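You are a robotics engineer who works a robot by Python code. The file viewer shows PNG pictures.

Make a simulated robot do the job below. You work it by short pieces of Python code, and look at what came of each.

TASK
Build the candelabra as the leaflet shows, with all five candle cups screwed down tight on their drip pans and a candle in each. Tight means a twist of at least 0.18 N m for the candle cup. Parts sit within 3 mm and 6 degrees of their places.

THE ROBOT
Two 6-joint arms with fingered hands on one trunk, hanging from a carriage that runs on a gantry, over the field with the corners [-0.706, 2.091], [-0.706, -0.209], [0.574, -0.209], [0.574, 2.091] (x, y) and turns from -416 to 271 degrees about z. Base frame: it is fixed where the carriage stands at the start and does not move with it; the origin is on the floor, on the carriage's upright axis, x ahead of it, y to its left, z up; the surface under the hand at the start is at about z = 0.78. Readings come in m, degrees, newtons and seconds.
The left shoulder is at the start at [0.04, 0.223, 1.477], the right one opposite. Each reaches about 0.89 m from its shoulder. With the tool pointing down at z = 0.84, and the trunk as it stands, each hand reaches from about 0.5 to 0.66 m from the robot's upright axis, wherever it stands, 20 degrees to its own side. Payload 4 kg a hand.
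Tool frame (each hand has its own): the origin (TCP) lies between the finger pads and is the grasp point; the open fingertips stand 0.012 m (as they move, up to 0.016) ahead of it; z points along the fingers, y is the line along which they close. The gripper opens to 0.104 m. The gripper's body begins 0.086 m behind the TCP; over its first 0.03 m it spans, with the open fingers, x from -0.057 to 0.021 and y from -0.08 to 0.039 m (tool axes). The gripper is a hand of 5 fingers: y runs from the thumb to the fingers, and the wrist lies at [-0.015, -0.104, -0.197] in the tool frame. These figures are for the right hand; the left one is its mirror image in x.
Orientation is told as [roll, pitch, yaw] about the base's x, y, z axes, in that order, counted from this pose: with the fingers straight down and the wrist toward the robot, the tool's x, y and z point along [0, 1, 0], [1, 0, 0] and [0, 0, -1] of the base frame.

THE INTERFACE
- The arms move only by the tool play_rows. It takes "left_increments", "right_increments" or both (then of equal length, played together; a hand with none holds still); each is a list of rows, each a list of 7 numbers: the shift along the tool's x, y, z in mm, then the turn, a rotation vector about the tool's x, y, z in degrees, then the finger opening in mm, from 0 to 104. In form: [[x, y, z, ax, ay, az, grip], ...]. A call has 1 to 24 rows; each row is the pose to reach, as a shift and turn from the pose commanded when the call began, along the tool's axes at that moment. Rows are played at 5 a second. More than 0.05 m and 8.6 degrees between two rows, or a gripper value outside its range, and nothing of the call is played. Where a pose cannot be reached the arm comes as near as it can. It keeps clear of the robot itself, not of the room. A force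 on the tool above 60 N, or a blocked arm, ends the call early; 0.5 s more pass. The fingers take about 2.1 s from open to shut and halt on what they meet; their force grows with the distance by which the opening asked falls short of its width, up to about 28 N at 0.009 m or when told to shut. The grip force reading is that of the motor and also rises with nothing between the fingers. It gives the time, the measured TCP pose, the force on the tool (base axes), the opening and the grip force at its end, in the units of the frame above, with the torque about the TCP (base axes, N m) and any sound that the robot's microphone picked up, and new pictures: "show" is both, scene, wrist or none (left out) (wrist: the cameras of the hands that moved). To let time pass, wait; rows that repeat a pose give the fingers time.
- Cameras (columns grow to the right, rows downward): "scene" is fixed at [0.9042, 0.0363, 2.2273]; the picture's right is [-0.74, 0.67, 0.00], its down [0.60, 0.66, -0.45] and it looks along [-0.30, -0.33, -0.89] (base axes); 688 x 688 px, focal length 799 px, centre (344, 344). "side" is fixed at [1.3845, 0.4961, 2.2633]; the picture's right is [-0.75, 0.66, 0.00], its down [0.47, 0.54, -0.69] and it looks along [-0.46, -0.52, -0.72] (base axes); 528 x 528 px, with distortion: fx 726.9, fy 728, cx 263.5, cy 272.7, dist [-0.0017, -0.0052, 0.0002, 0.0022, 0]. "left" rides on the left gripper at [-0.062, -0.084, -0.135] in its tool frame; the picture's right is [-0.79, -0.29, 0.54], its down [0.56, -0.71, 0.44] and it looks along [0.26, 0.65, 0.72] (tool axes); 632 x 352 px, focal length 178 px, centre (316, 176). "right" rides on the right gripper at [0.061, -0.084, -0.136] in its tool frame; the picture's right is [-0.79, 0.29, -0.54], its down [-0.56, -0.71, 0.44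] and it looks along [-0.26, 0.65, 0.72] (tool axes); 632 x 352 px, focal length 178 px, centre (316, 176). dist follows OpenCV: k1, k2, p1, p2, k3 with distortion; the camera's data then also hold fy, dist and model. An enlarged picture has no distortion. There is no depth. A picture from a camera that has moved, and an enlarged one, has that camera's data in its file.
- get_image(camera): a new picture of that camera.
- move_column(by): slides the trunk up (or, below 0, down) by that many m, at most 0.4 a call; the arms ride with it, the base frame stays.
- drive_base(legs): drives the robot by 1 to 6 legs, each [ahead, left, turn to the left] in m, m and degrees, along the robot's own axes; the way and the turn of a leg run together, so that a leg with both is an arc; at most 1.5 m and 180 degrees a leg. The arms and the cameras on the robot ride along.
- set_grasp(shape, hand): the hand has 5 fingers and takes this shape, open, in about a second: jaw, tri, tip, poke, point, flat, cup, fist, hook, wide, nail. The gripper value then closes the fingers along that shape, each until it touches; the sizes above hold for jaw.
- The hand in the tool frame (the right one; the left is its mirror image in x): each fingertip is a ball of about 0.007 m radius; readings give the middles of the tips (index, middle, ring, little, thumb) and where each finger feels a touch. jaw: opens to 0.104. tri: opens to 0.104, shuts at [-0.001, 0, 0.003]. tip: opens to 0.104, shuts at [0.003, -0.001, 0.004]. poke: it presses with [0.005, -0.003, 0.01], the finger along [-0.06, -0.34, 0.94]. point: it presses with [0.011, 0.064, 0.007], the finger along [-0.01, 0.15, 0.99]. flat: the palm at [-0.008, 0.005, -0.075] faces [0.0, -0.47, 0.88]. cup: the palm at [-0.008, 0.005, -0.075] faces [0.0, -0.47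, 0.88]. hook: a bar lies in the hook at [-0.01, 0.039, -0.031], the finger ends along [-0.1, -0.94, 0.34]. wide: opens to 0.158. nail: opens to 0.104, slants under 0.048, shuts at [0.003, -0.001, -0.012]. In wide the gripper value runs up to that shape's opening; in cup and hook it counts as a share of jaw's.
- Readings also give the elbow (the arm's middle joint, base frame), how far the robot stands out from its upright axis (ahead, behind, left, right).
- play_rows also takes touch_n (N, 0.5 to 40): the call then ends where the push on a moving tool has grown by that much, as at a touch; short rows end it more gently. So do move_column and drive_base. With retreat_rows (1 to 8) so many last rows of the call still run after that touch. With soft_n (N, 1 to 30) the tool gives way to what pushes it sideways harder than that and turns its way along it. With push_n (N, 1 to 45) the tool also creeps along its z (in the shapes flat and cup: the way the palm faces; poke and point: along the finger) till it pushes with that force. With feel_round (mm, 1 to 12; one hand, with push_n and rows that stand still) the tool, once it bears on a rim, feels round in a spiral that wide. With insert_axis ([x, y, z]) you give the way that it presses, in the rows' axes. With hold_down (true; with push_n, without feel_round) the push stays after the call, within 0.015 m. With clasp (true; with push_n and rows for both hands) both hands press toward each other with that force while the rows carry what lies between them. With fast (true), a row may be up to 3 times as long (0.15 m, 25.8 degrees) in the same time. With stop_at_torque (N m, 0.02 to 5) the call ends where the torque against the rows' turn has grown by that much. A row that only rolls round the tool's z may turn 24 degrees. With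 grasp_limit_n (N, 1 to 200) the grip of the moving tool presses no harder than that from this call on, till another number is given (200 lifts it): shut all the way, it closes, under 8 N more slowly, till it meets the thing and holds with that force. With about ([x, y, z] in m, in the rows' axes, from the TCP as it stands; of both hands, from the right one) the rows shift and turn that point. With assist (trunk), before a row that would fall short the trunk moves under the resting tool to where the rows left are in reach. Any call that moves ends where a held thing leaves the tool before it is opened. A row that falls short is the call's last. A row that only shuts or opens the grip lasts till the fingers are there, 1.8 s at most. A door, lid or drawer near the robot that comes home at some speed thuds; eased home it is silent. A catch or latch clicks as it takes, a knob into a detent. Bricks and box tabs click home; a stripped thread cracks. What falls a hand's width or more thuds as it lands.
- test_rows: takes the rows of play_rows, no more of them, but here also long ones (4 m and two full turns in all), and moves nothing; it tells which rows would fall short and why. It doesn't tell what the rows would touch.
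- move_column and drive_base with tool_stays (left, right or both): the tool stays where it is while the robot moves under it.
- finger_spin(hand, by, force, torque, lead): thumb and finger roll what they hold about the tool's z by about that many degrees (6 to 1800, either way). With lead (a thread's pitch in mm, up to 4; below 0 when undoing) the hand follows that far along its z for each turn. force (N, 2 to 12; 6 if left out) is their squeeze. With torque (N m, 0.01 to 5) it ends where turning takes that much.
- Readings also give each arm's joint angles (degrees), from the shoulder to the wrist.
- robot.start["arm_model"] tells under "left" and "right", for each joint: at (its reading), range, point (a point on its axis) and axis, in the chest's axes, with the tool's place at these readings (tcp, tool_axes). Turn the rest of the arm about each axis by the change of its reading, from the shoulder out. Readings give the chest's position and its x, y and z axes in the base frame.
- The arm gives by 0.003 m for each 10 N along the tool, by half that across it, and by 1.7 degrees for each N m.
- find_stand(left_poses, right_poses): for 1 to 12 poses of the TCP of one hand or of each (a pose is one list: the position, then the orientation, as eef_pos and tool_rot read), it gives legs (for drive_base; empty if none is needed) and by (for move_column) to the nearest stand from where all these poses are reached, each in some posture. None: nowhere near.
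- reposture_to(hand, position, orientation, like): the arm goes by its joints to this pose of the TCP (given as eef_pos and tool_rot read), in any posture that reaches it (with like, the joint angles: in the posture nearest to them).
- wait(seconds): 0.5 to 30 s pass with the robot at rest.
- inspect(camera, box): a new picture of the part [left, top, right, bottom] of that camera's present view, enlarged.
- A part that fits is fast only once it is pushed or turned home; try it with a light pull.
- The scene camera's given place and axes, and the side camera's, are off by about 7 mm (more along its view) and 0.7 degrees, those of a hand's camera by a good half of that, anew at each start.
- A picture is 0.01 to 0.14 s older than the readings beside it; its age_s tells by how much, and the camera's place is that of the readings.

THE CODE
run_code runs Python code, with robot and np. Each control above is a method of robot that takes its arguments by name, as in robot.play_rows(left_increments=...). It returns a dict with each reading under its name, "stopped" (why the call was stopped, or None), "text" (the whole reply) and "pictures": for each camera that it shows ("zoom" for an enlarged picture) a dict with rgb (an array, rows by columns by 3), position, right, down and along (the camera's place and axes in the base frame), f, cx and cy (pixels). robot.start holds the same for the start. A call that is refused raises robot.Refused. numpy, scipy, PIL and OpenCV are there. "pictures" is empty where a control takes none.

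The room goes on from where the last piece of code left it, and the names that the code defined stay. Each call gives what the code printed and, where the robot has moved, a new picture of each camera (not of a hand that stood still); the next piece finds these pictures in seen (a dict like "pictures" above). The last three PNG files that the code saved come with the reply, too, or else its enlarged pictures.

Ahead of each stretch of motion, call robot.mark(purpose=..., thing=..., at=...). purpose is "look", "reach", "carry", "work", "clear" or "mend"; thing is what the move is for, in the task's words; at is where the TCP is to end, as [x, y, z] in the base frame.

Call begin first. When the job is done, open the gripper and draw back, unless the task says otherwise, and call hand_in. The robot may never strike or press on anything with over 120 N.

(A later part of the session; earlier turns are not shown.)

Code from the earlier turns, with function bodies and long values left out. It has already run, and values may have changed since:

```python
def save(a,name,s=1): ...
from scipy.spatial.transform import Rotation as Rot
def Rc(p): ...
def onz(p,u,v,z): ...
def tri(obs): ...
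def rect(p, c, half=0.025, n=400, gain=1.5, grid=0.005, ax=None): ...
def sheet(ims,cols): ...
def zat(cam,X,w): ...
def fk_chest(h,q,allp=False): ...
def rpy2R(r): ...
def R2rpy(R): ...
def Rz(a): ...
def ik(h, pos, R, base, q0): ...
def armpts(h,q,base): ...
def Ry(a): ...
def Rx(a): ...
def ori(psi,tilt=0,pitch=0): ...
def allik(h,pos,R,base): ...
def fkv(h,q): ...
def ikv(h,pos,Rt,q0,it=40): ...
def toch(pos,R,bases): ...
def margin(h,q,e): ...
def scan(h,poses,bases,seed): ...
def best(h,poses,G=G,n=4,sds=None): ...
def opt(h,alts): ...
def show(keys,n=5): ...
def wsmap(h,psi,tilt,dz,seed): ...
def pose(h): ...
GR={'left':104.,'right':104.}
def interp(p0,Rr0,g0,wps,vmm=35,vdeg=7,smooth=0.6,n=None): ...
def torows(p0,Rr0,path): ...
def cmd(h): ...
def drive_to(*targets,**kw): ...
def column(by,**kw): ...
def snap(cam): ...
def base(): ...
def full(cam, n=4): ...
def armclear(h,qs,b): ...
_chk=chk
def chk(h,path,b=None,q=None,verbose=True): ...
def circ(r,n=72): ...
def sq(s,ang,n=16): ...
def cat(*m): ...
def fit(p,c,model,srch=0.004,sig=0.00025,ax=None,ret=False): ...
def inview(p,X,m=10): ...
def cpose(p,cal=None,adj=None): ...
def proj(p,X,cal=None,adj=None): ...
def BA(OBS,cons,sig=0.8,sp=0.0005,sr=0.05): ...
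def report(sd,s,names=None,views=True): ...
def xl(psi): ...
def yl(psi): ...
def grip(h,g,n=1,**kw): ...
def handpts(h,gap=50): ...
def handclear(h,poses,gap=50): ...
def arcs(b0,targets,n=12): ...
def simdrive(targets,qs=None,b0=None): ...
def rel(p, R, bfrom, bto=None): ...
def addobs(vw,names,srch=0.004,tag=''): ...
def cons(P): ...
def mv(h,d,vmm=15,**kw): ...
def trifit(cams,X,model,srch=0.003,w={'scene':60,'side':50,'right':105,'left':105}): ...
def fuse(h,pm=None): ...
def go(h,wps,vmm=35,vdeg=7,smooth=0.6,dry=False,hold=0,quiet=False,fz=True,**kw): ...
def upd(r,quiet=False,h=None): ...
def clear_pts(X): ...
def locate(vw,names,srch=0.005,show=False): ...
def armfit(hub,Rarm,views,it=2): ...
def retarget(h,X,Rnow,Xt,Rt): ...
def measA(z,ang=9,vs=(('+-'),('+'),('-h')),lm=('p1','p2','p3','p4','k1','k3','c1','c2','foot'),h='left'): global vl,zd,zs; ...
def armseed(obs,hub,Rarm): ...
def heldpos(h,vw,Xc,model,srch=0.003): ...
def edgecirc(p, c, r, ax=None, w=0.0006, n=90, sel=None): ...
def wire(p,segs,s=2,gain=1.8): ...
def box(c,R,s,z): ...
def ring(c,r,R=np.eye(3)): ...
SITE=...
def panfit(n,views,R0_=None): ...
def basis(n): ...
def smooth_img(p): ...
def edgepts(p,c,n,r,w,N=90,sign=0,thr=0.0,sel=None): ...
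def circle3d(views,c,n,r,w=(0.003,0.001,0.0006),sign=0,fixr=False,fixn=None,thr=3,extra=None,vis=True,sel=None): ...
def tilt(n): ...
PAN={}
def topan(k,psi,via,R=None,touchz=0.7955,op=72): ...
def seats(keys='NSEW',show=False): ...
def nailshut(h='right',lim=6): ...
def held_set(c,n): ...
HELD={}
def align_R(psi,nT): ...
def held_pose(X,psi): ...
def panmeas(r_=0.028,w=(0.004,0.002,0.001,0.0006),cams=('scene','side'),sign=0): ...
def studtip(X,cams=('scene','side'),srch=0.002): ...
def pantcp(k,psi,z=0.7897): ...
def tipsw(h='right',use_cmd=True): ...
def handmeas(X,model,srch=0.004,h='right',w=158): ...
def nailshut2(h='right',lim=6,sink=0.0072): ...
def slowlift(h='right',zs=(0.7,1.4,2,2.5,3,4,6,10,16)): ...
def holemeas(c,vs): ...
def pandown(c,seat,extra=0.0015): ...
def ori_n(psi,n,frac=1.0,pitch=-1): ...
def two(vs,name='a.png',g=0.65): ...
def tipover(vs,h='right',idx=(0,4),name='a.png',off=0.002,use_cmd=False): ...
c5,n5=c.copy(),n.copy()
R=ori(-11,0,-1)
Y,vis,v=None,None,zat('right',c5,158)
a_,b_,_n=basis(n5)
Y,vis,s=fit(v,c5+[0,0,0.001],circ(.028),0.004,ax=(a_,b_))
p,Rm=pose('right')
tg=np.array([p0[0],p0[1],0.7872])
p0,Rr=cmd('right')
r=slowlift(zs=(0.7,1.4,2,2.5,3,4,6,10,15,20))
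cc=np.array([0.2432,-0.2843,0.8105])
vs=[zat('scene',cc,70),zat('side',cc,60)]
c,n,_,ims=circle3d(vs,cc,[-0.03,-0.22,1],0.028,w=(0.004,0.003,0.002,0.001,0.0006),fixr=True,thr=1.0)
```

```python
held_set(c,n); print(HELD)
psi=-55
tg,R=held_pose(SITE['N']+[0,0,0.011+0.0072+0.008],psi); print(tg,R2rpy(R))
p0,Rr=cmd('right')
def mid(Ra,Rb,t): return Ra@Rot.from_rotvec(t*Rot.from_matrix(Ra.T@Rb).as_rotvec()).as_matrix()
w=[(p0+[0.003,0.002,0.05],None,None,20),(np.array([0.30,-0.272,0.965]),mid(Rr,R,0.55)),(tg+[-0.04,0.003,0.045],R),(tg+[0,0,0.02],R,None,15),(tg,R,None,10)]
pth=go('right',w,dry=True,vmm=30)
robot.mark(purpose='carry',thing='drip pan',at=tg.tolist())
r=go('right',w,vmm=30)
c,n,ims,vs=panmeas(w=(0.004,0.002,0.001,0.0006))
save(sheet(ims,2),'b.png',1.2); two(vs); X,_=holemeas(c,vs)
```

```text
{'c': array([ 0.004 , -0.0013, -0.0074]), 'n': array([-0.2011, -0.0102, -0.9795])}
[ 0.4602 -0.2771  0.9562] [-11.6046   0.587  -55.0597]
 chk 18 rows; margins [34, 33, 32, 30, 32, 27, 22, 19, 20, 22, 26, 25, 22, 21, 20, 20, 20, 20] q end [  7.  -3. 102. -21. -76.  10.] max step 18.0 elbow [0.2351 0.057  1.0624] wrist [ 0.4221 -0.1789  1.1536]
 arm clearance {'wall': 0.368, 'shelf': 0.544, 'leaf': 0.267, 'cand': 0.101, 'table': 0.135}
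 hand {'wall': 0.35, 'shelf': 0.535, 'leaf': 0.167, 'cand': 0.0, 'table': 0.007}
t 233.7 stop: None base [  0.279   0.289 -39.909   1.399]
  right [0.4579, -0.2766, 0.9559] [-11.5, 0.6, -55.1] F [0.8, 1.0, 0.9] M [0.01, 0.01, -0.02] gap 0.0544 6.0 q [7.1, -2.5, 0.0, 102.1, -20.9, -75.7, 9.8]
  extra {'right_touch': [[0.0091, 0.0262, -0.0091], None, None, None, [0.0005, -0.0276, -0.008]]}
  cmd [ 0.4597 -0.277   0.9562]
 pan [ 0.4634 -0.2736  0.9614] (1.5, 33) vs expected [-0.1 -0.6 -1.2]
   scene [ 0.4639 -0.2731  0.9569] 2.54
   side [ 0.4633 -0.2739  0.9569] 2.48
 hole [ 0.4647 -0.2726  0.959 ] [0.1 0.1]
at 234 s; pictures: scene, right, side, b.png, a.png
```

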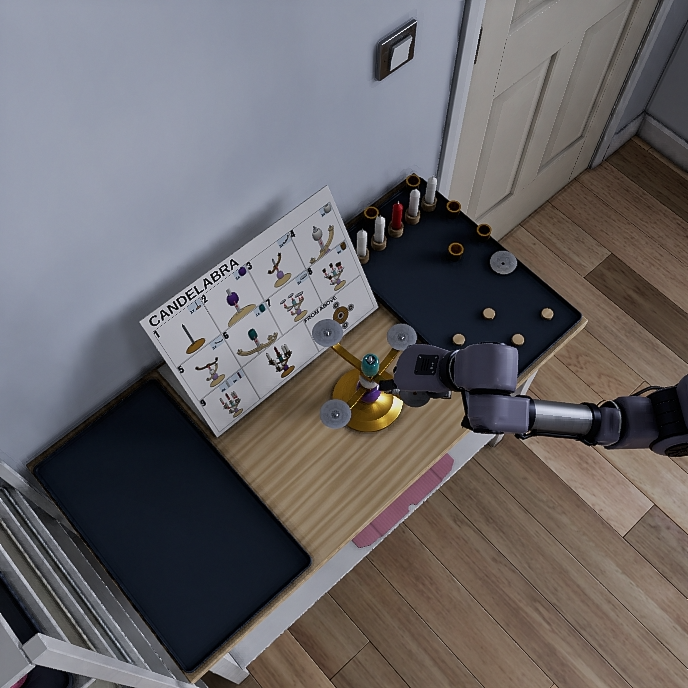

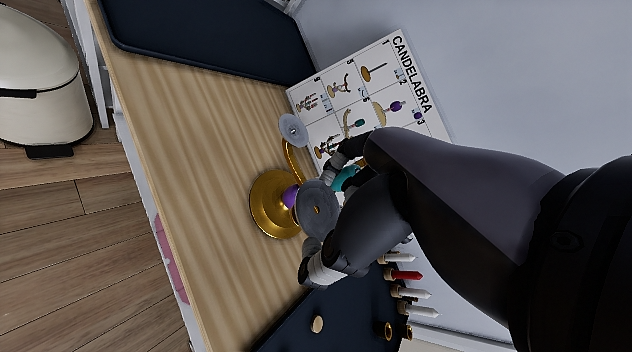

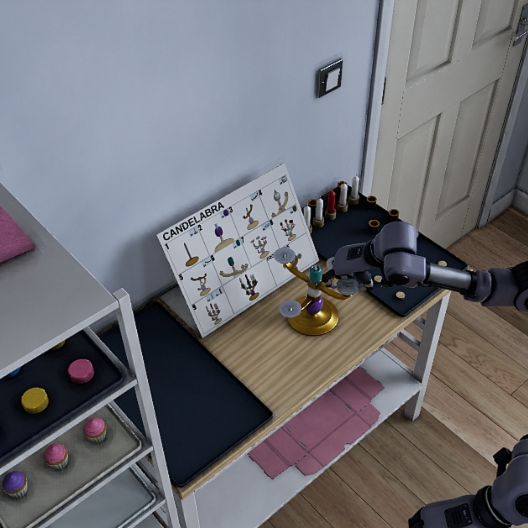

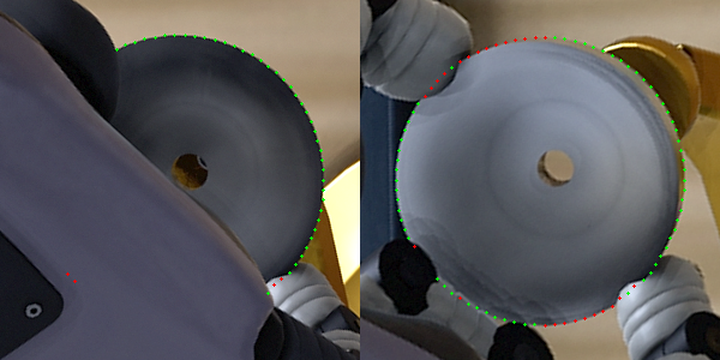

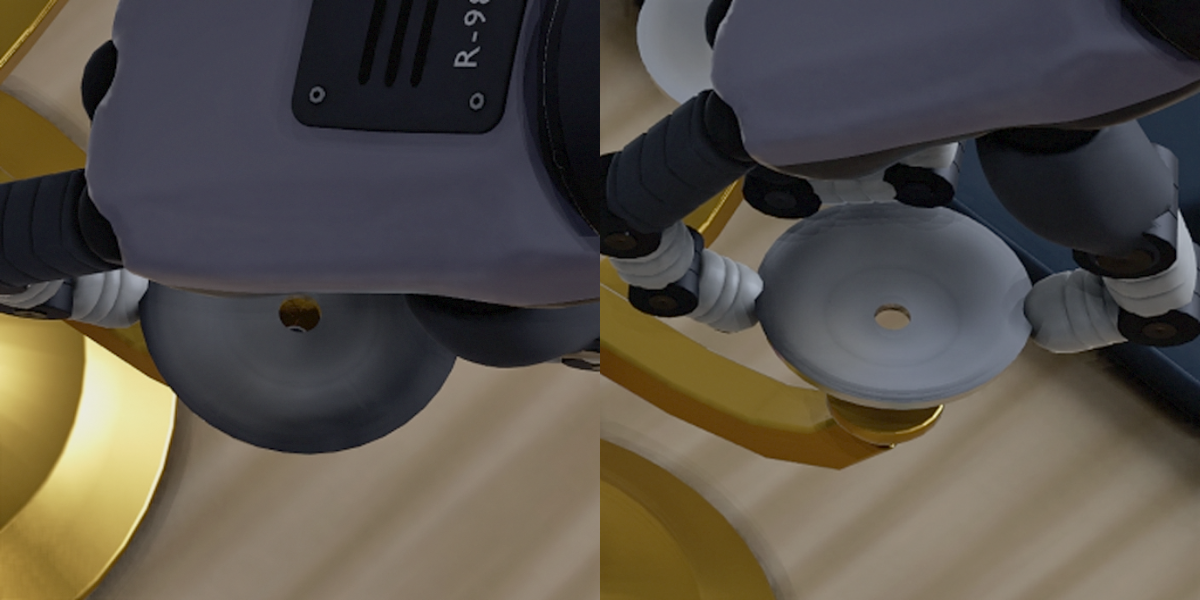

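```python
c=np.array([0.4636,-0.2734,0.9617]); held_set(c,n)
r=pandown(c,[0.4638,-0.2731,0.9362],extra=0.0003)
c,n,ims,vs=panmeas(w=(0.0015,0.001,0.0006)); two(vs)
# plan for p2
c2_,n2_,_=PAN['p2']
v1=zat('scene',c2_,100); v2=zat('side',c2_,80)
save(np.hstack([rect(v1,[0.0588,-0.4022,0.79],0.07,600,gain=2,grid=0.01),rect(v2,[0.0588,-0.4022,0.79],0.07,600,gain=2,grid=0.01)]),'b.png')
```

```text
move [  0.2   0.3 -18.3]
t 235.4 stop: None base [  0.279   0.289 -39.909   1.399]
  right [0.4574, -0.2763, 0.9363] [-11.5, 0.6, -55.1] F [-1.0, -0.7, -0.7] M [0.01, -0.01, 0.02] gap 0.0544 5.4 q [6.2, -2.4, 0.0, 99.6, -21.1, -72.5, 11.1]
  extra {'right_touch': [[0.0088, 0.0258, -0.0095], None, None, None, [0.0004, -0.0278, -0.008]]}
  cmd [ 0.4594 -0.2766  0.9373]
 pan [ 0.4638 -0.2734  0.9428] (1.5, 27) vs expected [ 0.5 -0.4 -0.1]
at 235 s; pictures: scene, right, side, a.png, b.png
```

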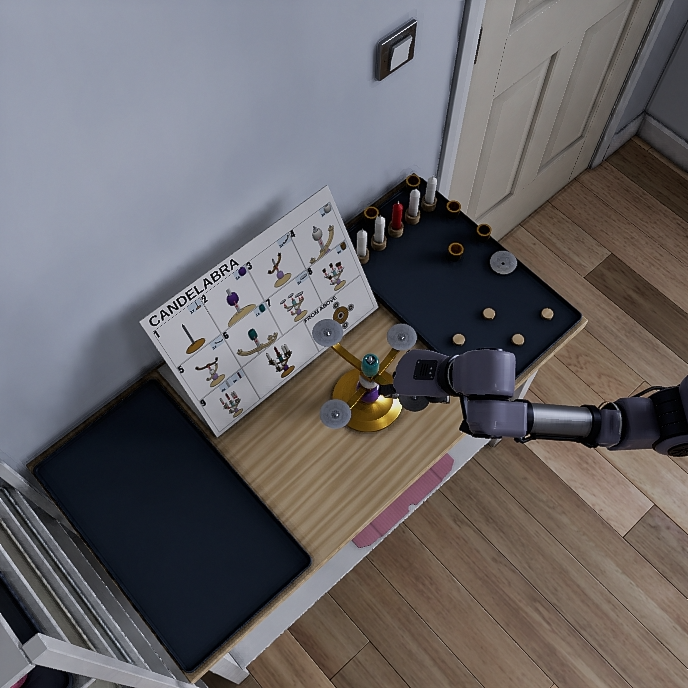

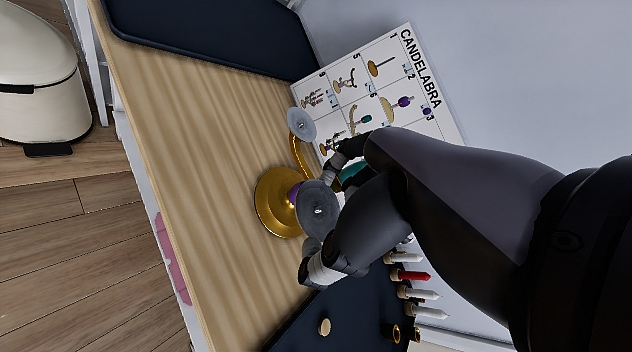

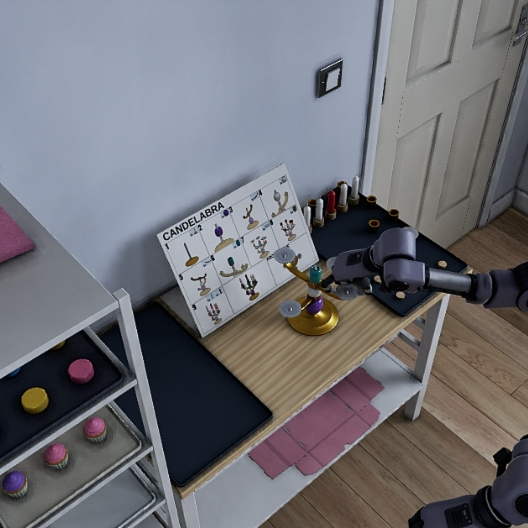

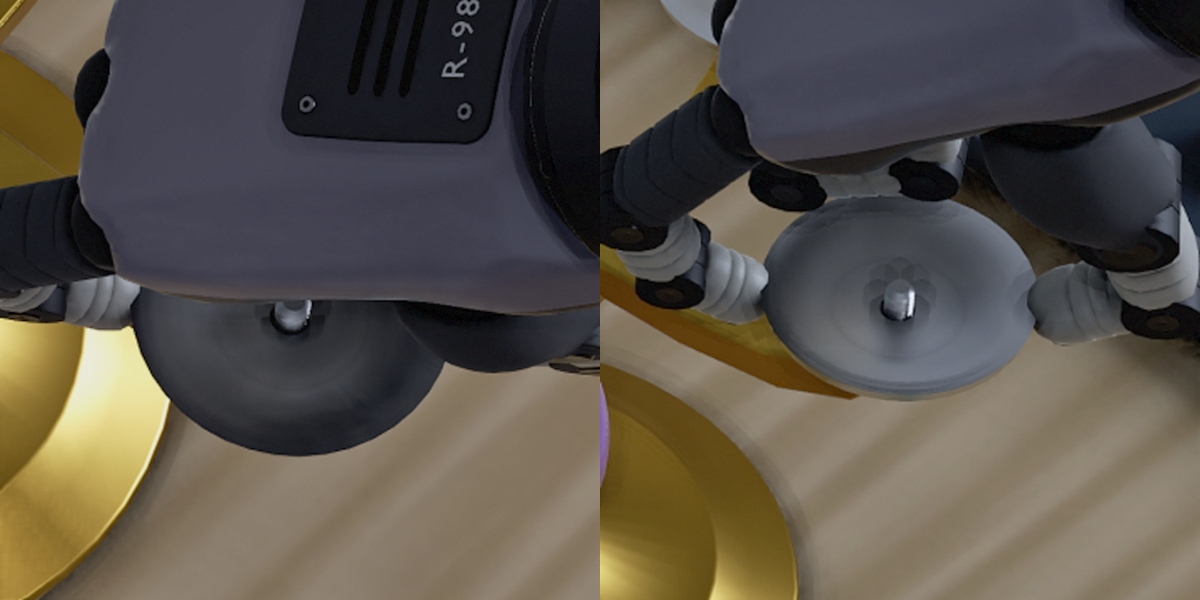

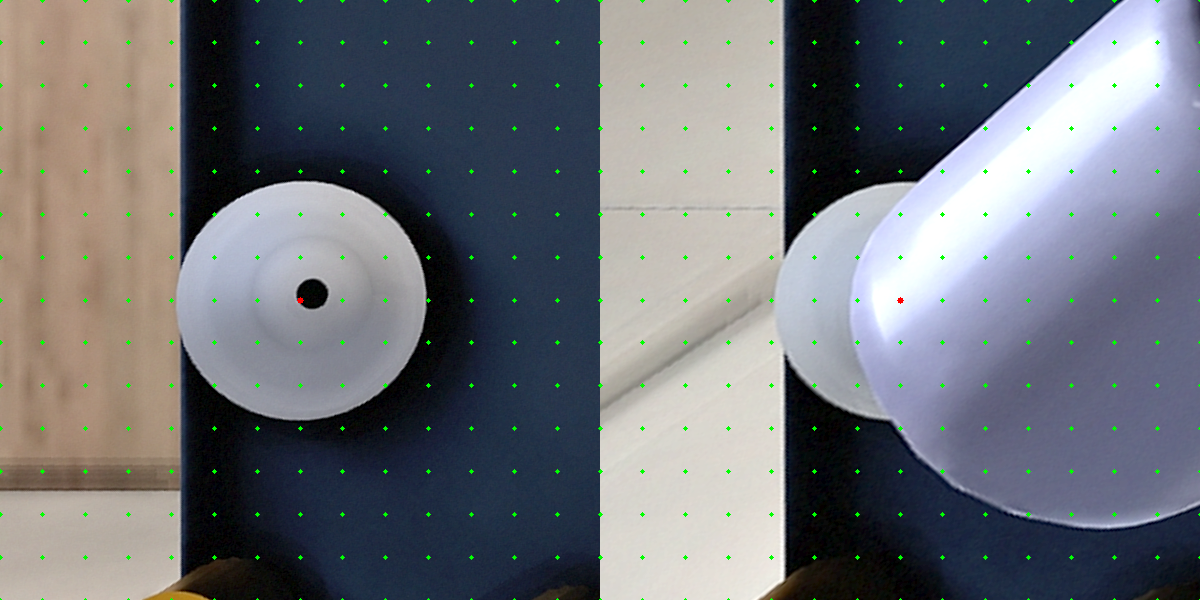

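```python
p0,Rr=cmd('right'); psi=-83; R=ori(psi,0,-1); tg=pantcp('p2',psi,0.7897)+0.0003*yl(psi)
w=[(p0+[0,0,0.018],None,None,12),(p0+[-0.01,0.003,0.055],),(np.array([0.33,-0.29,1.0]),mid(Rr,R,0.5)),(tg+[0.06,0.04,0.13],R),(tg+[0,0,0.06],R),(tg+[0,0,0.016],R,None,20)]
GR0=GR['right']; GR['right']=61; pth=go('right',w,dry=True); GR['right']=GR0
```

```text
chk 20 rows; margins [20, 20, 20, 23, 28, 25, 22, 21, 22, 24, 26, -99, -99, -99, -99, -99, -99, -99, -99, -99] q end [-66. 107.  77. -42. -34. 172.] max step 24.0 elbow [ 0.0349 -0.2271  1.4122] wrist [ 0.1462 -0.3734  1.1593]
 arm clearance {'wall': 0.237, 'shelf': 0.546, 'leaf': 0.246, 'cand': 0.087, 'table': 0.235}
 hand {'wall': 0.238, 'shelf': 0.536, 'leaf': 0.219, 'cand': 0.0, 'table': 0.004}
at 235 s; pictures: none, as the robot has not moved
```

```python
def p2path(psi,tl=0,via=None):
    R=ori(psi,tl,-1); tg=pantcp('p2',psi,0.7897)+0.0003*yl(psi)
    return [(p0+[0,0,0.018],None,None,12),(p0+[-0.01,0.003,0.055],),(np.array([0.33,-0.30,1.0]),mid(Rr,R,0.5)),(tg+[0.06,0.02,0.12],R),(tg+[0,0,0.05],R),(tg+[0,0,0.016],R,None,20),(tg-[0,0,0.006],R,None,10)],R,tg
for psi in (-75,-83,-90,-97,-105):
    w,R,tg=p2path(psi); path=interp(p0,Rr,61,w); ms,qs,el=_chk('right',path,base(),None,False); print(psi,ms); print(np.round(qs[[8,10,12,14,16,-1]]).tolist())
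print(robot.start['arm_model']['right'])
```

```text
-75 [20, 20, 20, 23, 29, 25, 23, 22, 24, 26, 28, 18, -99, 7, 17, 16, 13, 12, 12, 11, 11, 11]
[[-21.0, 43.0, 120.0, 8.0, -70.0, 52.0], [-37.0, 62.0, 114.0, 9.0, -51.0, 75.0], [-56.0, 79.0, 102.0, -5.0, -33.0, 111.0], [-49.0, 67.0, 92.0, -1.0, -24.0, 95.0], [-36.0, 55.0, 79.0, 12.0, -19.0, 67.0], [-23.0, 44.0, 66.0, 23.0, -16.0, 42.0]]
-83 [20, 20, 20, 23, 29, 26, 23, 23, 24, 26, 29, 25, 18, 15, 20, 23, 20, 18, 17, 16, 15, 15]
[[-19.0, 40.0, 120.0, 5.0, -74.0, 53.0], [-33.0, 56.0, 114.0, 8.0, -58.0, 74.0], [-47.0, 70.0, 105.0, 3.0, -42.0, 98.0], [-46.0, 65.0, 94.0, 3.0, -33.0, 95.0], [-36.0, 53.0, 81.0, 7.0, -25.0, 77.0], [-23.0, 43.0, 66.0, 11.0, -20.0, 59.0]]
-90 [20, 20, 20, 23, 28, 26, 24, 23, 24, 26, 29, 29, 24, 20, 23, 27, 26, 24, 22, 21, 20, 19]
[[-17.0, 36.0, 119.0, 2.0, -77.0, 54.0], [-30.0, 52.0, 115.0, 6.0, -64.0, 74.0], [-42.0, 64.0, 107.0, 6.0, -50.0, 94.0], [-43.0, 62.0, 96.0, 5.0, -40.0, 96.0], [-34.0, 52.0, 82.0, 5.0, -32.0, 83.0], [-22.0, 42.0, 67.0, 4.0, -25.0, 70.0]]
-97 [20, 20, 20, 23, 27, 27, 25, 24, 25, 27, 29, 32, 28, 25, 26, 29, 32, 30, 28, 26, 25, 25]
[[-15.0, 34.0, 118.0, -1.0, -81.0, 56.0], [-27.0, 48.0, 114.0, 4.0, -70.0, 75.0], [-37.0, 59.0, 107.0, 6.0, -58.0, 92.0], [-40.0, 59.0, 97.0, 6.0, -47.0, 97.0], [-33.0, 51.0, 83.0, 4.0, -38.0, 87.0], [-22.0, 41.0, 67.0, 1.0, -30.0, 77.0]]
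-105 [20, 20, 20, 22, 27, 27, 26, 25, 26, 27, 30, 32, 33, 30, 30, 32, 35, 37, 35, 33, 32, 31]
[[-12.0, 30.0, 117.0, -5.0, -84.0, 56.0], [-23.0, 44.0, 114.0, 2.0, -76.0, 75.0], [-32.0, 54.0, 108.0, 6.0, -66.0, 92.0], [-36.0, 56.0, 98.0, 7.0, -56.0, 98.0], [-30.0, 49.0, 84.0, 4.0, -45.0, 91.0], [-20.0, 40.0, 68.0, -1.0, -37.0, 84.0]]
{'at': [-39.06, 68.63, 0.0, 134.98, 16.69, -51.35, 57.44], 'range': [[-66.0, 170.0], [-23.0, 147.0], [0.0, 0.0], [2.0, 144.0], [-164.0, 164.0], [-115.0, 115.0], [-172.0, 172.0]], 'point': [[0.04, -0.1523, 0.0], [0.04, -0.223, 0.0], [0.0163, -0.3191, -0.0292], [-0.0155, -0.5435, -0.1164], [0.0665, -0.4983, -0.1602], [0.2581, -0.3937, -0.1801], [0.2912, -0.3937, -0.224]], 'axis': [[0.0, -1.0, 0.0], [-0.7764, 0.0, 0.6302], [0.0, 0.0, 0.0], [0.5869, -0.3643, 0.7231], [0.7115, 0.6583, -0.2458], [0.6732, -0.5381, 0.5072], [0.6018, 0.0001, -0.7986]], 'slides': [False, False, False, False, False, False, False], 'tcp': [0.3625, -0.3787, -0.3774], 'tool_axes': [[-0.0001, 1.0, 0.0001], [1.0, 0.0001, 0.0], [0.0, 0.0001, -1.0]]}
at 235 s; pictures: none, as the robot has not moved
```

```python
w,R,tg=p2path(-84); w=w[:-1]
robot.mark(purpose='clear',thing='drip pan',at=(p0+[0,0,0.05]).tolist())
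r=grip('right',61,grasp_limit_n=200)
pth=go('right',w,dry=True)
robot.mark(purpose='reach',thing='drip pan',at=tg.tolist())
r=go('right',w)
c2_,n2_,_=PAN['p2']
v=zat('right',c2_,158); a_,b_,_n=basis(n2_); Y,vis,s=fit(v,c2_+[0,0,0.001],circ(.028),0.004,ax=(a_,b_)); p,Rm=pose('right'); print(Y,s,'tool coords (reading)',Rm.T@(Y-p), 'cmd', cmd('right')[1].T@(c2_-cmd('right')[0])); print(r['right_fingertips']); save(vis,'b.png')
vs=[zat('scene',c2_+[0,-0.02,0.01],90),zat('side',c2_+[0,-0.02,0.01],70)]; tipover(vs,off=0.003)
```

```text
t 236.7 stop: None base [  0.279   0.289 -39.909   1.399]
  right [0.4575, -0.2764, 0.9367] [-11.5, 0.5, -55.1] F [-0.24, 0.03, -0.17] M [-0.02, -0.05, 0.0] gap 0.0614 0.0 q [6.2, -2.4, 0.0, 99.6, -21.1, -72.5, 11.1]
  tips [[0.0095, 0.0367, -0.0029], [-0.01, -0.0041, -0.0519], [-0.0263, -0.0076, -0.0599], [-0.0417, -0.0101, -0.0657], [0.0, -0.0369, -0.0038]]
 chk 20 rows; margins [20, 20, 20, 23, 28, 26, 23, 23, 24, 26, 29, 27, 20, 16, 19, 24, 21, 19, 18, 17] q end [-27.  46.  72.   9. -23.  66.] max step 11.0 elbow [-0.0562 -0.0451  1.1737] wrist [ 0.0288 -0.2978  1.0011]
 arm clearance {'wall': 0.326, 'shelf': 0.546, 'leaf': 0.327, 'cand': 0.087, 'table': 0.131}
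 hand {'wall': 0.239, 'shelf': 0.536, 'leaf': 0.204, 'cand': 0.0, 'table': 0.004}
t 241.3 stop: None base [  0.279   0.289 -39.909   1.399]
  right [0.0544, -0.4036, 0.8057] [0.2, -1.2, -84.0] F [1.0, 0.3, 0.0] M [0.01, 0.04, 0.03] gap 0.0619 0.1 q [-27.5, 46.1, 0.0, 71.6, 8.4, -22.4, 66.9]
  cmd [ 0.0548 -0.4035  0.8057]
[ 0.0577 -0.4031  0.7908] 4.214656467620622 tool coords (reading) [ 0.0033 -0.0005  0.0149] cmd [ 0.0041 -0.0011  0.0159]
[[0.0079, 0.037, -0.0026], [-0.0101, -0.0035, -0.0469], [-0.0265, -0.0064, -0.0553], [-0.0427, -0.0093, -0.0625], [0.0, -0.0387, -0.0038]]
at 241 s; pictures: scene, right, side, b.png, a.png
```

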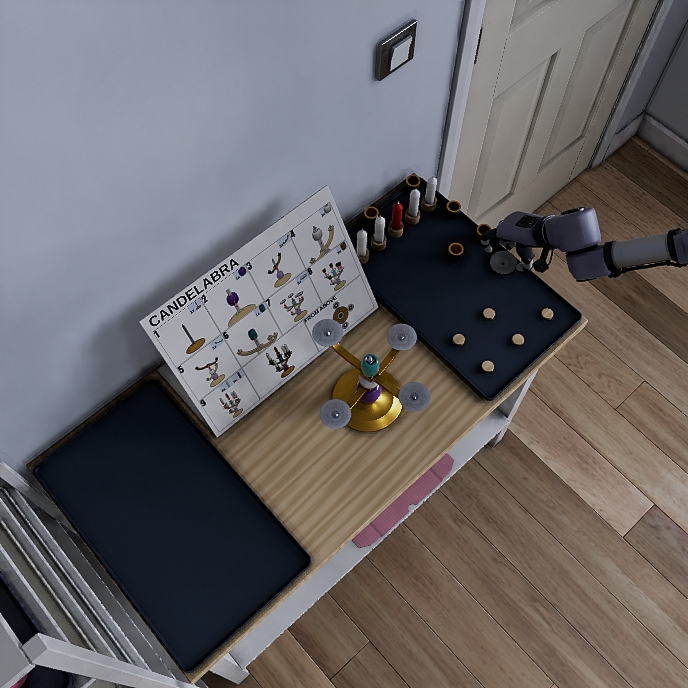

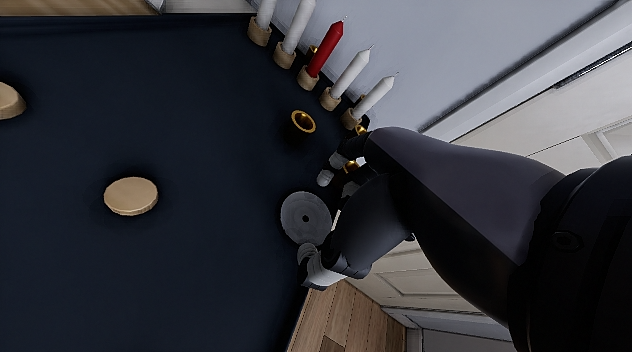

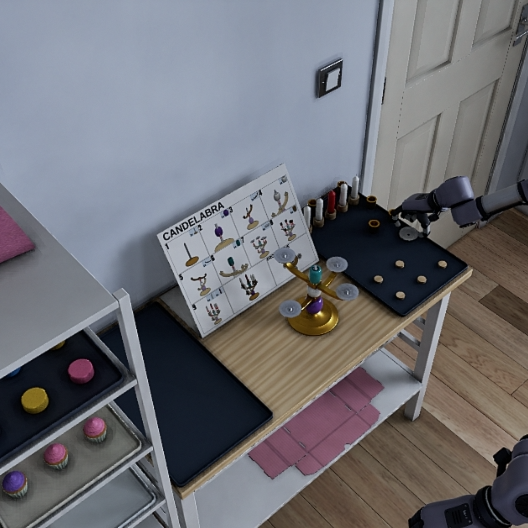

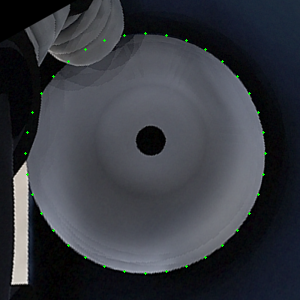

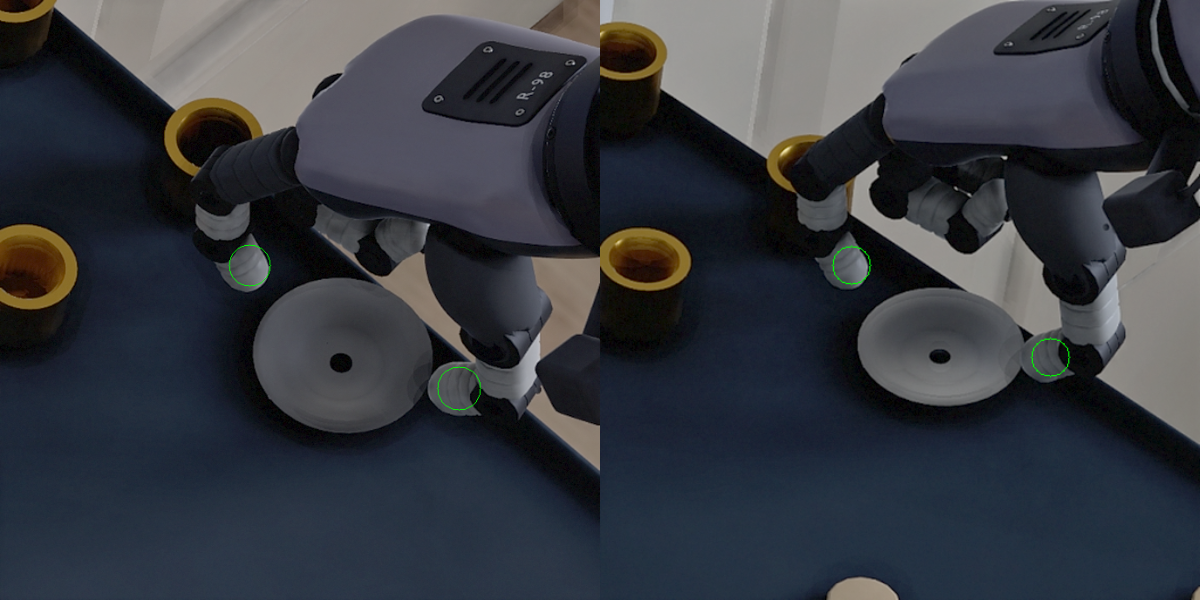

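```python
p0,Rr=cmd('right'); tg=np.array([p0[0],p0[1],0.7868])-0.0007*xl(-84)+0.0003*yl(-84)
r=go('right',[(tg+[0,0,0.008],None,None,5),(tg,None,None,2.5)],touch_n=2.5,smooth=0.3)
vs=[zat('scene',c2_,70),zat('side',c2_,60)]; tipover(vs,off=0.003,name='c.png')
c,n,_,ims=circle3d(vs,c2_,n2_,0.028,w=(0.002,0.001,0.0006),fixr=True,thr=1.0); print(c,tilt(n))
if r['stopped'] and cmd('right')[0][2]<0.792 and np.linalg.norm(c-c2_)<0.002:
    r=nailshut2(sink=0.0065)
vs=[zat('scene',c2_,70),zat('side',c2_,60)]; two(vs)
```

```text
t 243.2 stop: stopped in row 7 (right hand): the force on the tool changed by as much as was asked; the commanded pose now lies on the row's line, as far along as the tool got base [  0.279   0.289 -39.909   1.399]
  right [0.0557, -0.4047, 0.7902] [0.2, -1.2, -83.9] F [0.4, 0.4, 0.2] M [0.0, -0.02, 0.0] gap 0.0619 0.0 q [-24.3, 43.7, 0.0, 67.7, 9.1, -21.0, 62.7]
  extra {'right_touch': [None, None, None, None, [0.0054, -0.0377, 0.0062]]}
  cmd [ 0.0542 -0.4039  0.7902]
[ 0.059  -0.4025  0.7897] (4.4, -13)
t 245.5 stop: None base [  0.279   0.289 -39.909   1.399]
  right [0.0541, -0.4048, 0.7858] [0.1, -1.1, -84.0] F [-0.4, 3.49, 6.18] M [0.17, 0.0, 0.02] gap 0.0558 5.7 q [-23.3, 43.0, 0.0, 66.5, 10.1, -20.7, 60.9]
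  extra {'right_touch': [[0.0072, 0.0243, -0.0065], None, None, None, [0.0035, -0.0321, -0.0021]]}
[[0.0088, 0.0298, -0.0071], [-0.0098, -0.0035, -0.0574], [-0.0269, -0.0045, -0.0663], [-0.0432, -0.0075, -0.0694], [-0.0001, -0.0345, -0.0075]]
at 246 s; pictures: scene, right, side, c.png, a.png
```

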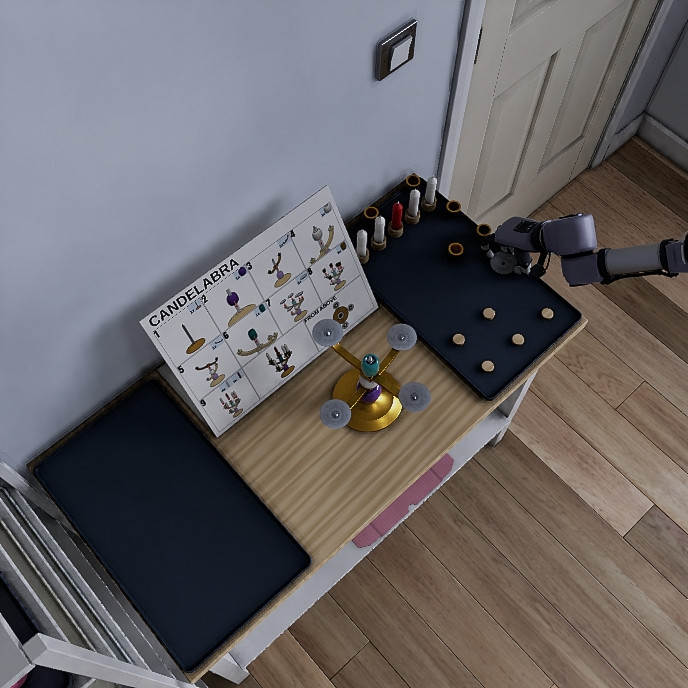

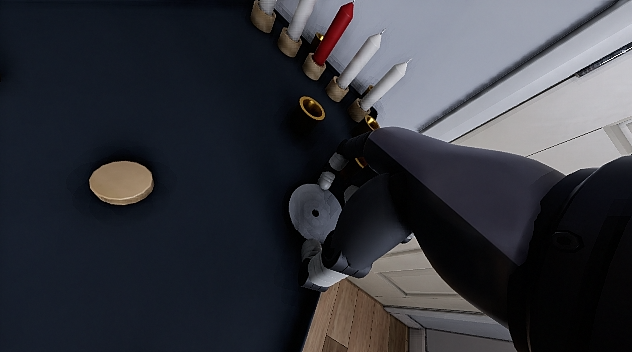

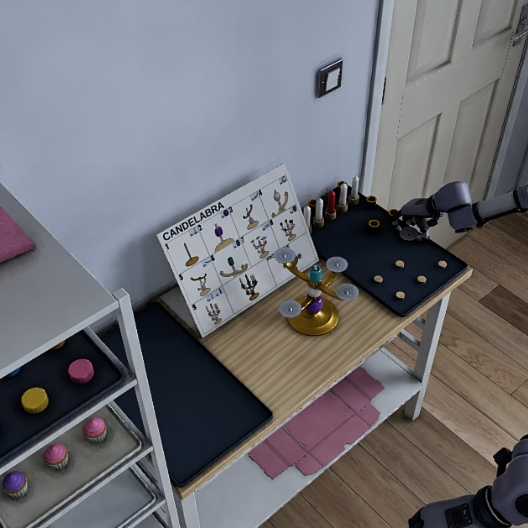

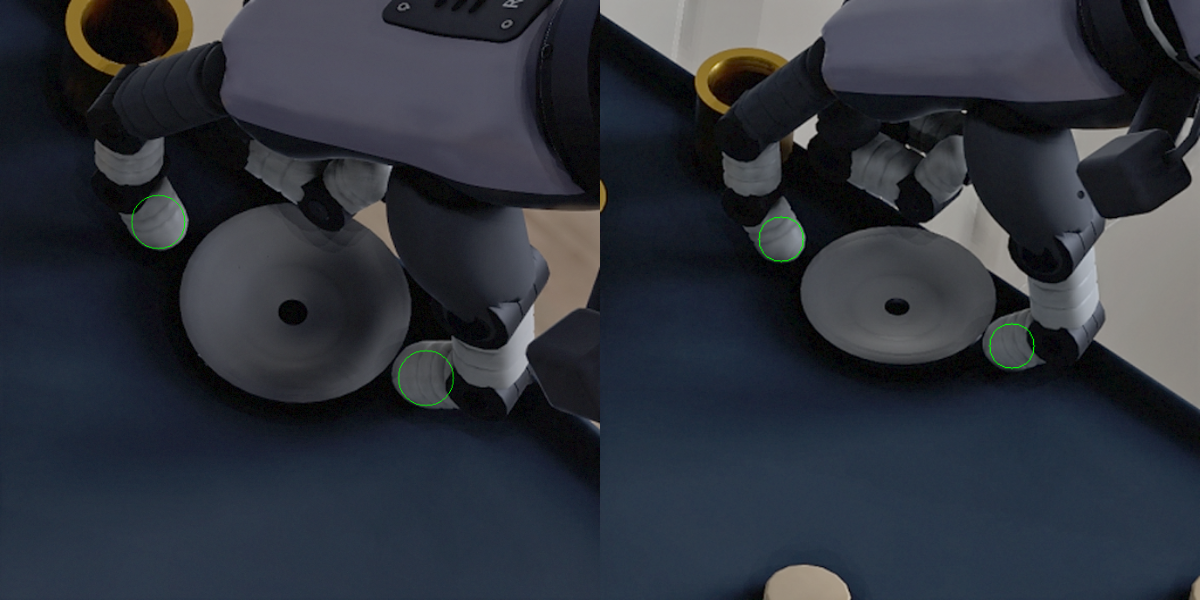

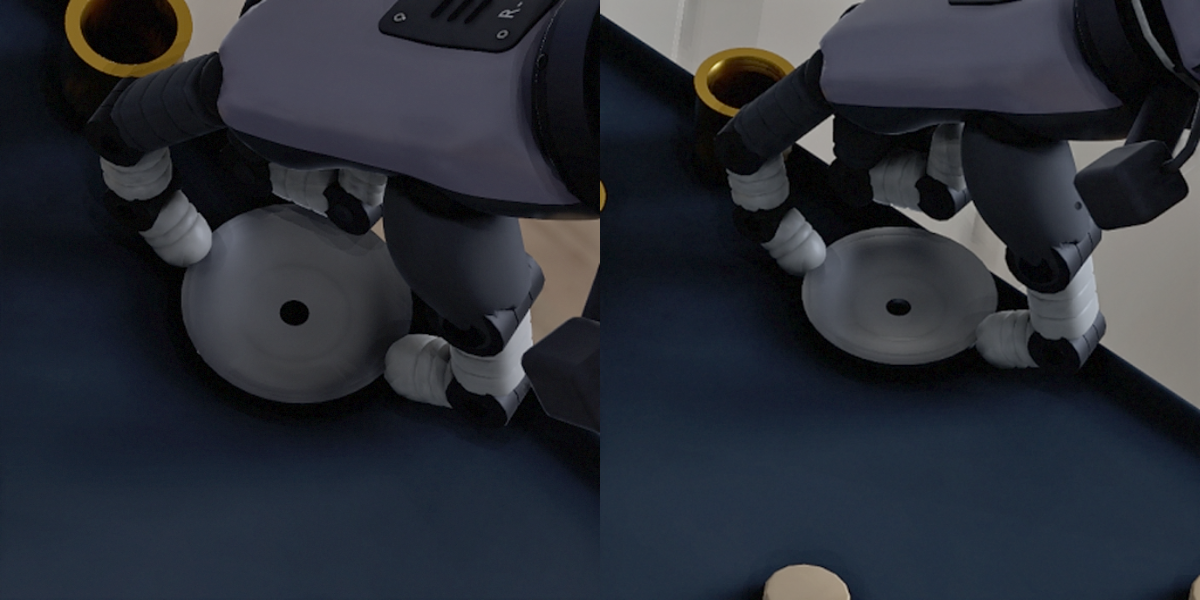

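```python
p0,Rr=cmd('right')
robot.mark(purpose='carry',thing='drip pan',at=(p0+[0,0,0.02]).tolist())
r=slowlift(zs=(0.7,1.4,2,2.5,3,4,6,10,15,20))
cc=c2_+[0,0,0.018]
vs=[zat('scene',cc,70),zat('side',cc,60)]; two(vs)
c,n,_,ims=circle3d(vs,cc,n2_,0.028,w=(0.004,0.003,0.002,0.001,0.0006),fixr=True,thr=1.0); print(c,tilt(n)); save(sheet(ims,2),'b.png',1.3)
zs=zat('scene',SITE['C'],50); zd=zat('side',SITE['C'],40)
Xs,ims2,_=studtip(np.array([0.4787,-0.3698,0.9705]),cams=[zs,zd]); save(sheet(ims2,2),'c.png')
```

```text
t 247.8 stop: None base [  0.279   0.289 -39.909   1.399]
  right [0.0545, -0.4058, 0.8033] [0.1, -1.4, -84.1] F [-0.3, 0.8, 0.2] M [-0.01, -0.03, 0.0] gap 0.0558 5.9 q [-27.0, 45.9, 0.0, 71.0, 8.6, -22.2, 66.2]
  extra {'right_touch': [[0.0073, 0.0261, -0.0059], None, None, None, [0.0026, -0.0273, -0.0075]]}
[[0.0091, 0.0308, -0.0065], [-0.0098, -0.0035, -0.0574], [-0.0269, -0.0045, -0.0663], [-0.0432, -0.0075, -0.0694], [0.0002, -0.0337, -0.0074]]
[ 0.0595 -0.4037  0.8068] (4.9, -4)
   scene [ 0.4785 -0.3702  0.9705] 2.85
   side [ 0.4788 -0.37    0.9705] 2.08
 tip [ 0.4783 -0.3705  0.9697] [0.01 0.01] scene@z [ 0.4785 -0.3702  0.9705] angle -114.48 r 0.0005
at 248 s; pictures: scene, right, side, a.png, b.png, c.png
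```

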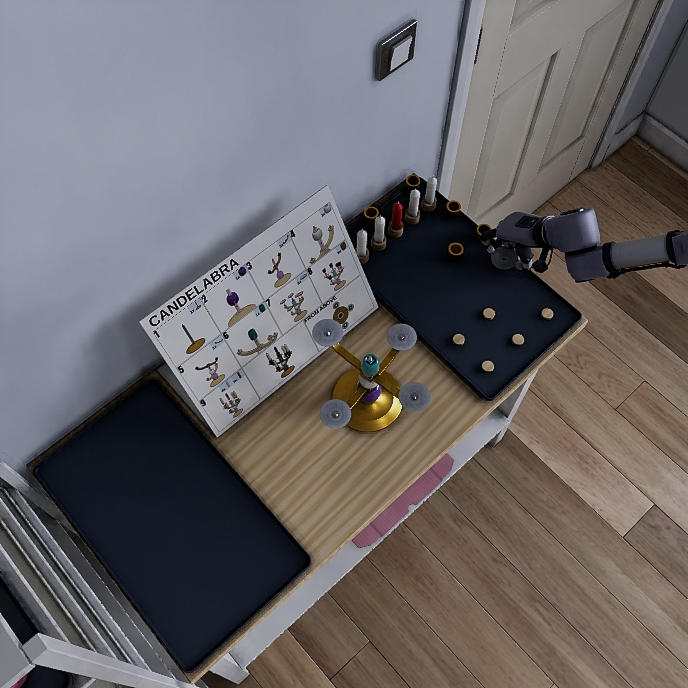

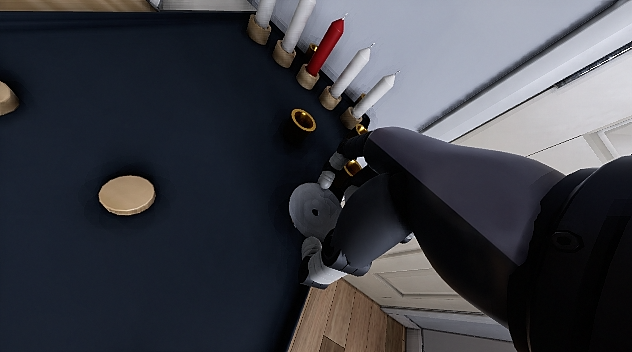

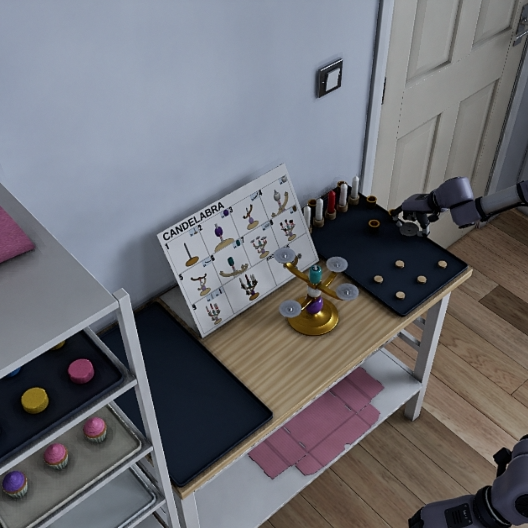

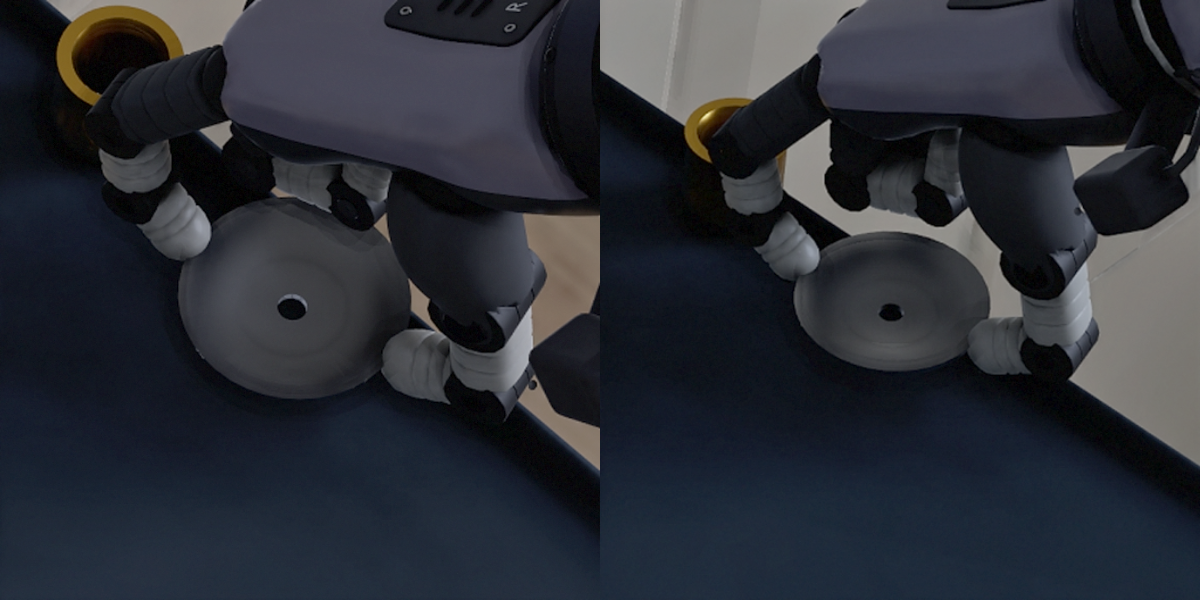

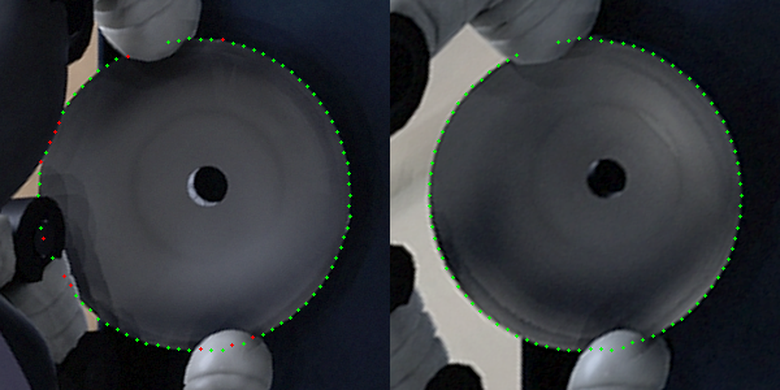

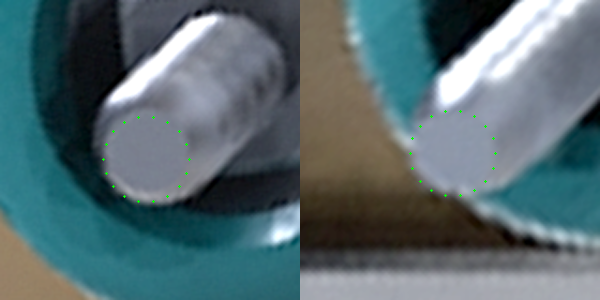

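```python
held_set(c,n); print(HELD)
SITE['C']=np.array([0.4785,-0.3702,0.9597])
psi=-50
tg,R=held_pose(SITE['C']+[0,0,0.011+0.0072+0.008],psi); print(tg,R2rpy(R))
p0,Rr=cmd('right')
w=[(p0+[0.006,0.002,0.04],None,None,20),(np.array([0.15,-0.395,0.925]),mid(Rr,R,0.1)),(np.array([0.31,-0.38,1.02]),mid(Rr,R,0.6)),(tg+[-0.04,0.0,0.045],R),(tg+[0,0,0.02],R,None,15),(tg,R,None,10)]
pth=go('right',w,dry=True,vmm=32)
robot.mark(purpose='carry',thing='drip pan',at=tg.tolist())
r=go('right',w,vmm=32)
c,n,ims,vs=panmeas(w=(0.004,0.002,0.001,0.0006))
save(sheet(ims,2),'b.png',1.2); two(vs); X,_=holemeas(c,vs)
```

```text
{'c': array([ 0.0053,  0.0003, -0.0031]), 'n': array([ 0.085 ,  0.0334, -0.9958])}
[ 0.4745 -0.3733  0.9823] [  4.8807  -1.9146 -50.0816]
 chk 23 rows; margins [18, 19, 21, 24, 26, 24, 23, 25, 29, 34, 32, 30, 30, 31, 34, 36, 38, 39, 39, 41, 41, 41, 40] q end [ 16.  18.  94.  15. -71.  13.] max step 9.0 elbow [ 0.1902 -0.0658  1.0927] wrist [ 0.3791 -0.3086  1.1741]
 arm clearance {'wall': 0.324, 'shelf': 0.586, 'leaf': 0.271, 'cand': 0.111, 'table': 0.134}
 hand {'wall': 0.238, 'shelf': 0.532, 'leaf': 0.158, 'cand': 0.0, 'table': 0.007}
t 252.8 stop: None base [  0.279   0.289 -39.909   1.399]
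  right [0.474, -0.3756, 0.9813] [4.7, -1.9, -50.1] F [0.1, -0.5, -0.3] M [-0.01, -0.04, -0.02] gap 0.0558 6.2 q [16.0, 18.0, 0.0, 93.9, 14.7, -70.9, 12.9]
  extra {'right_touch': [[0.0069, 0.0259, -0.0045], None, None, None, [0.0017, -0.0271, -0.008]]}
  cmd [ 0.4744 -0.3737  0.9821]
 pan [ 0.4777 -0.3713  0.9876] (1.0, -31) vs expected [-0.7 -0.6  1.9]
   scene [ 0.4781 -0.3705  0.9831] 2.94
   side [ 0.4781 -0.3707  0.9831] 3.53
 hole [ 0.4782 -0.3705  0.9833] [0.09 0.09]
at 253 s; pictures: scene, right, side, b.png, a.png
```

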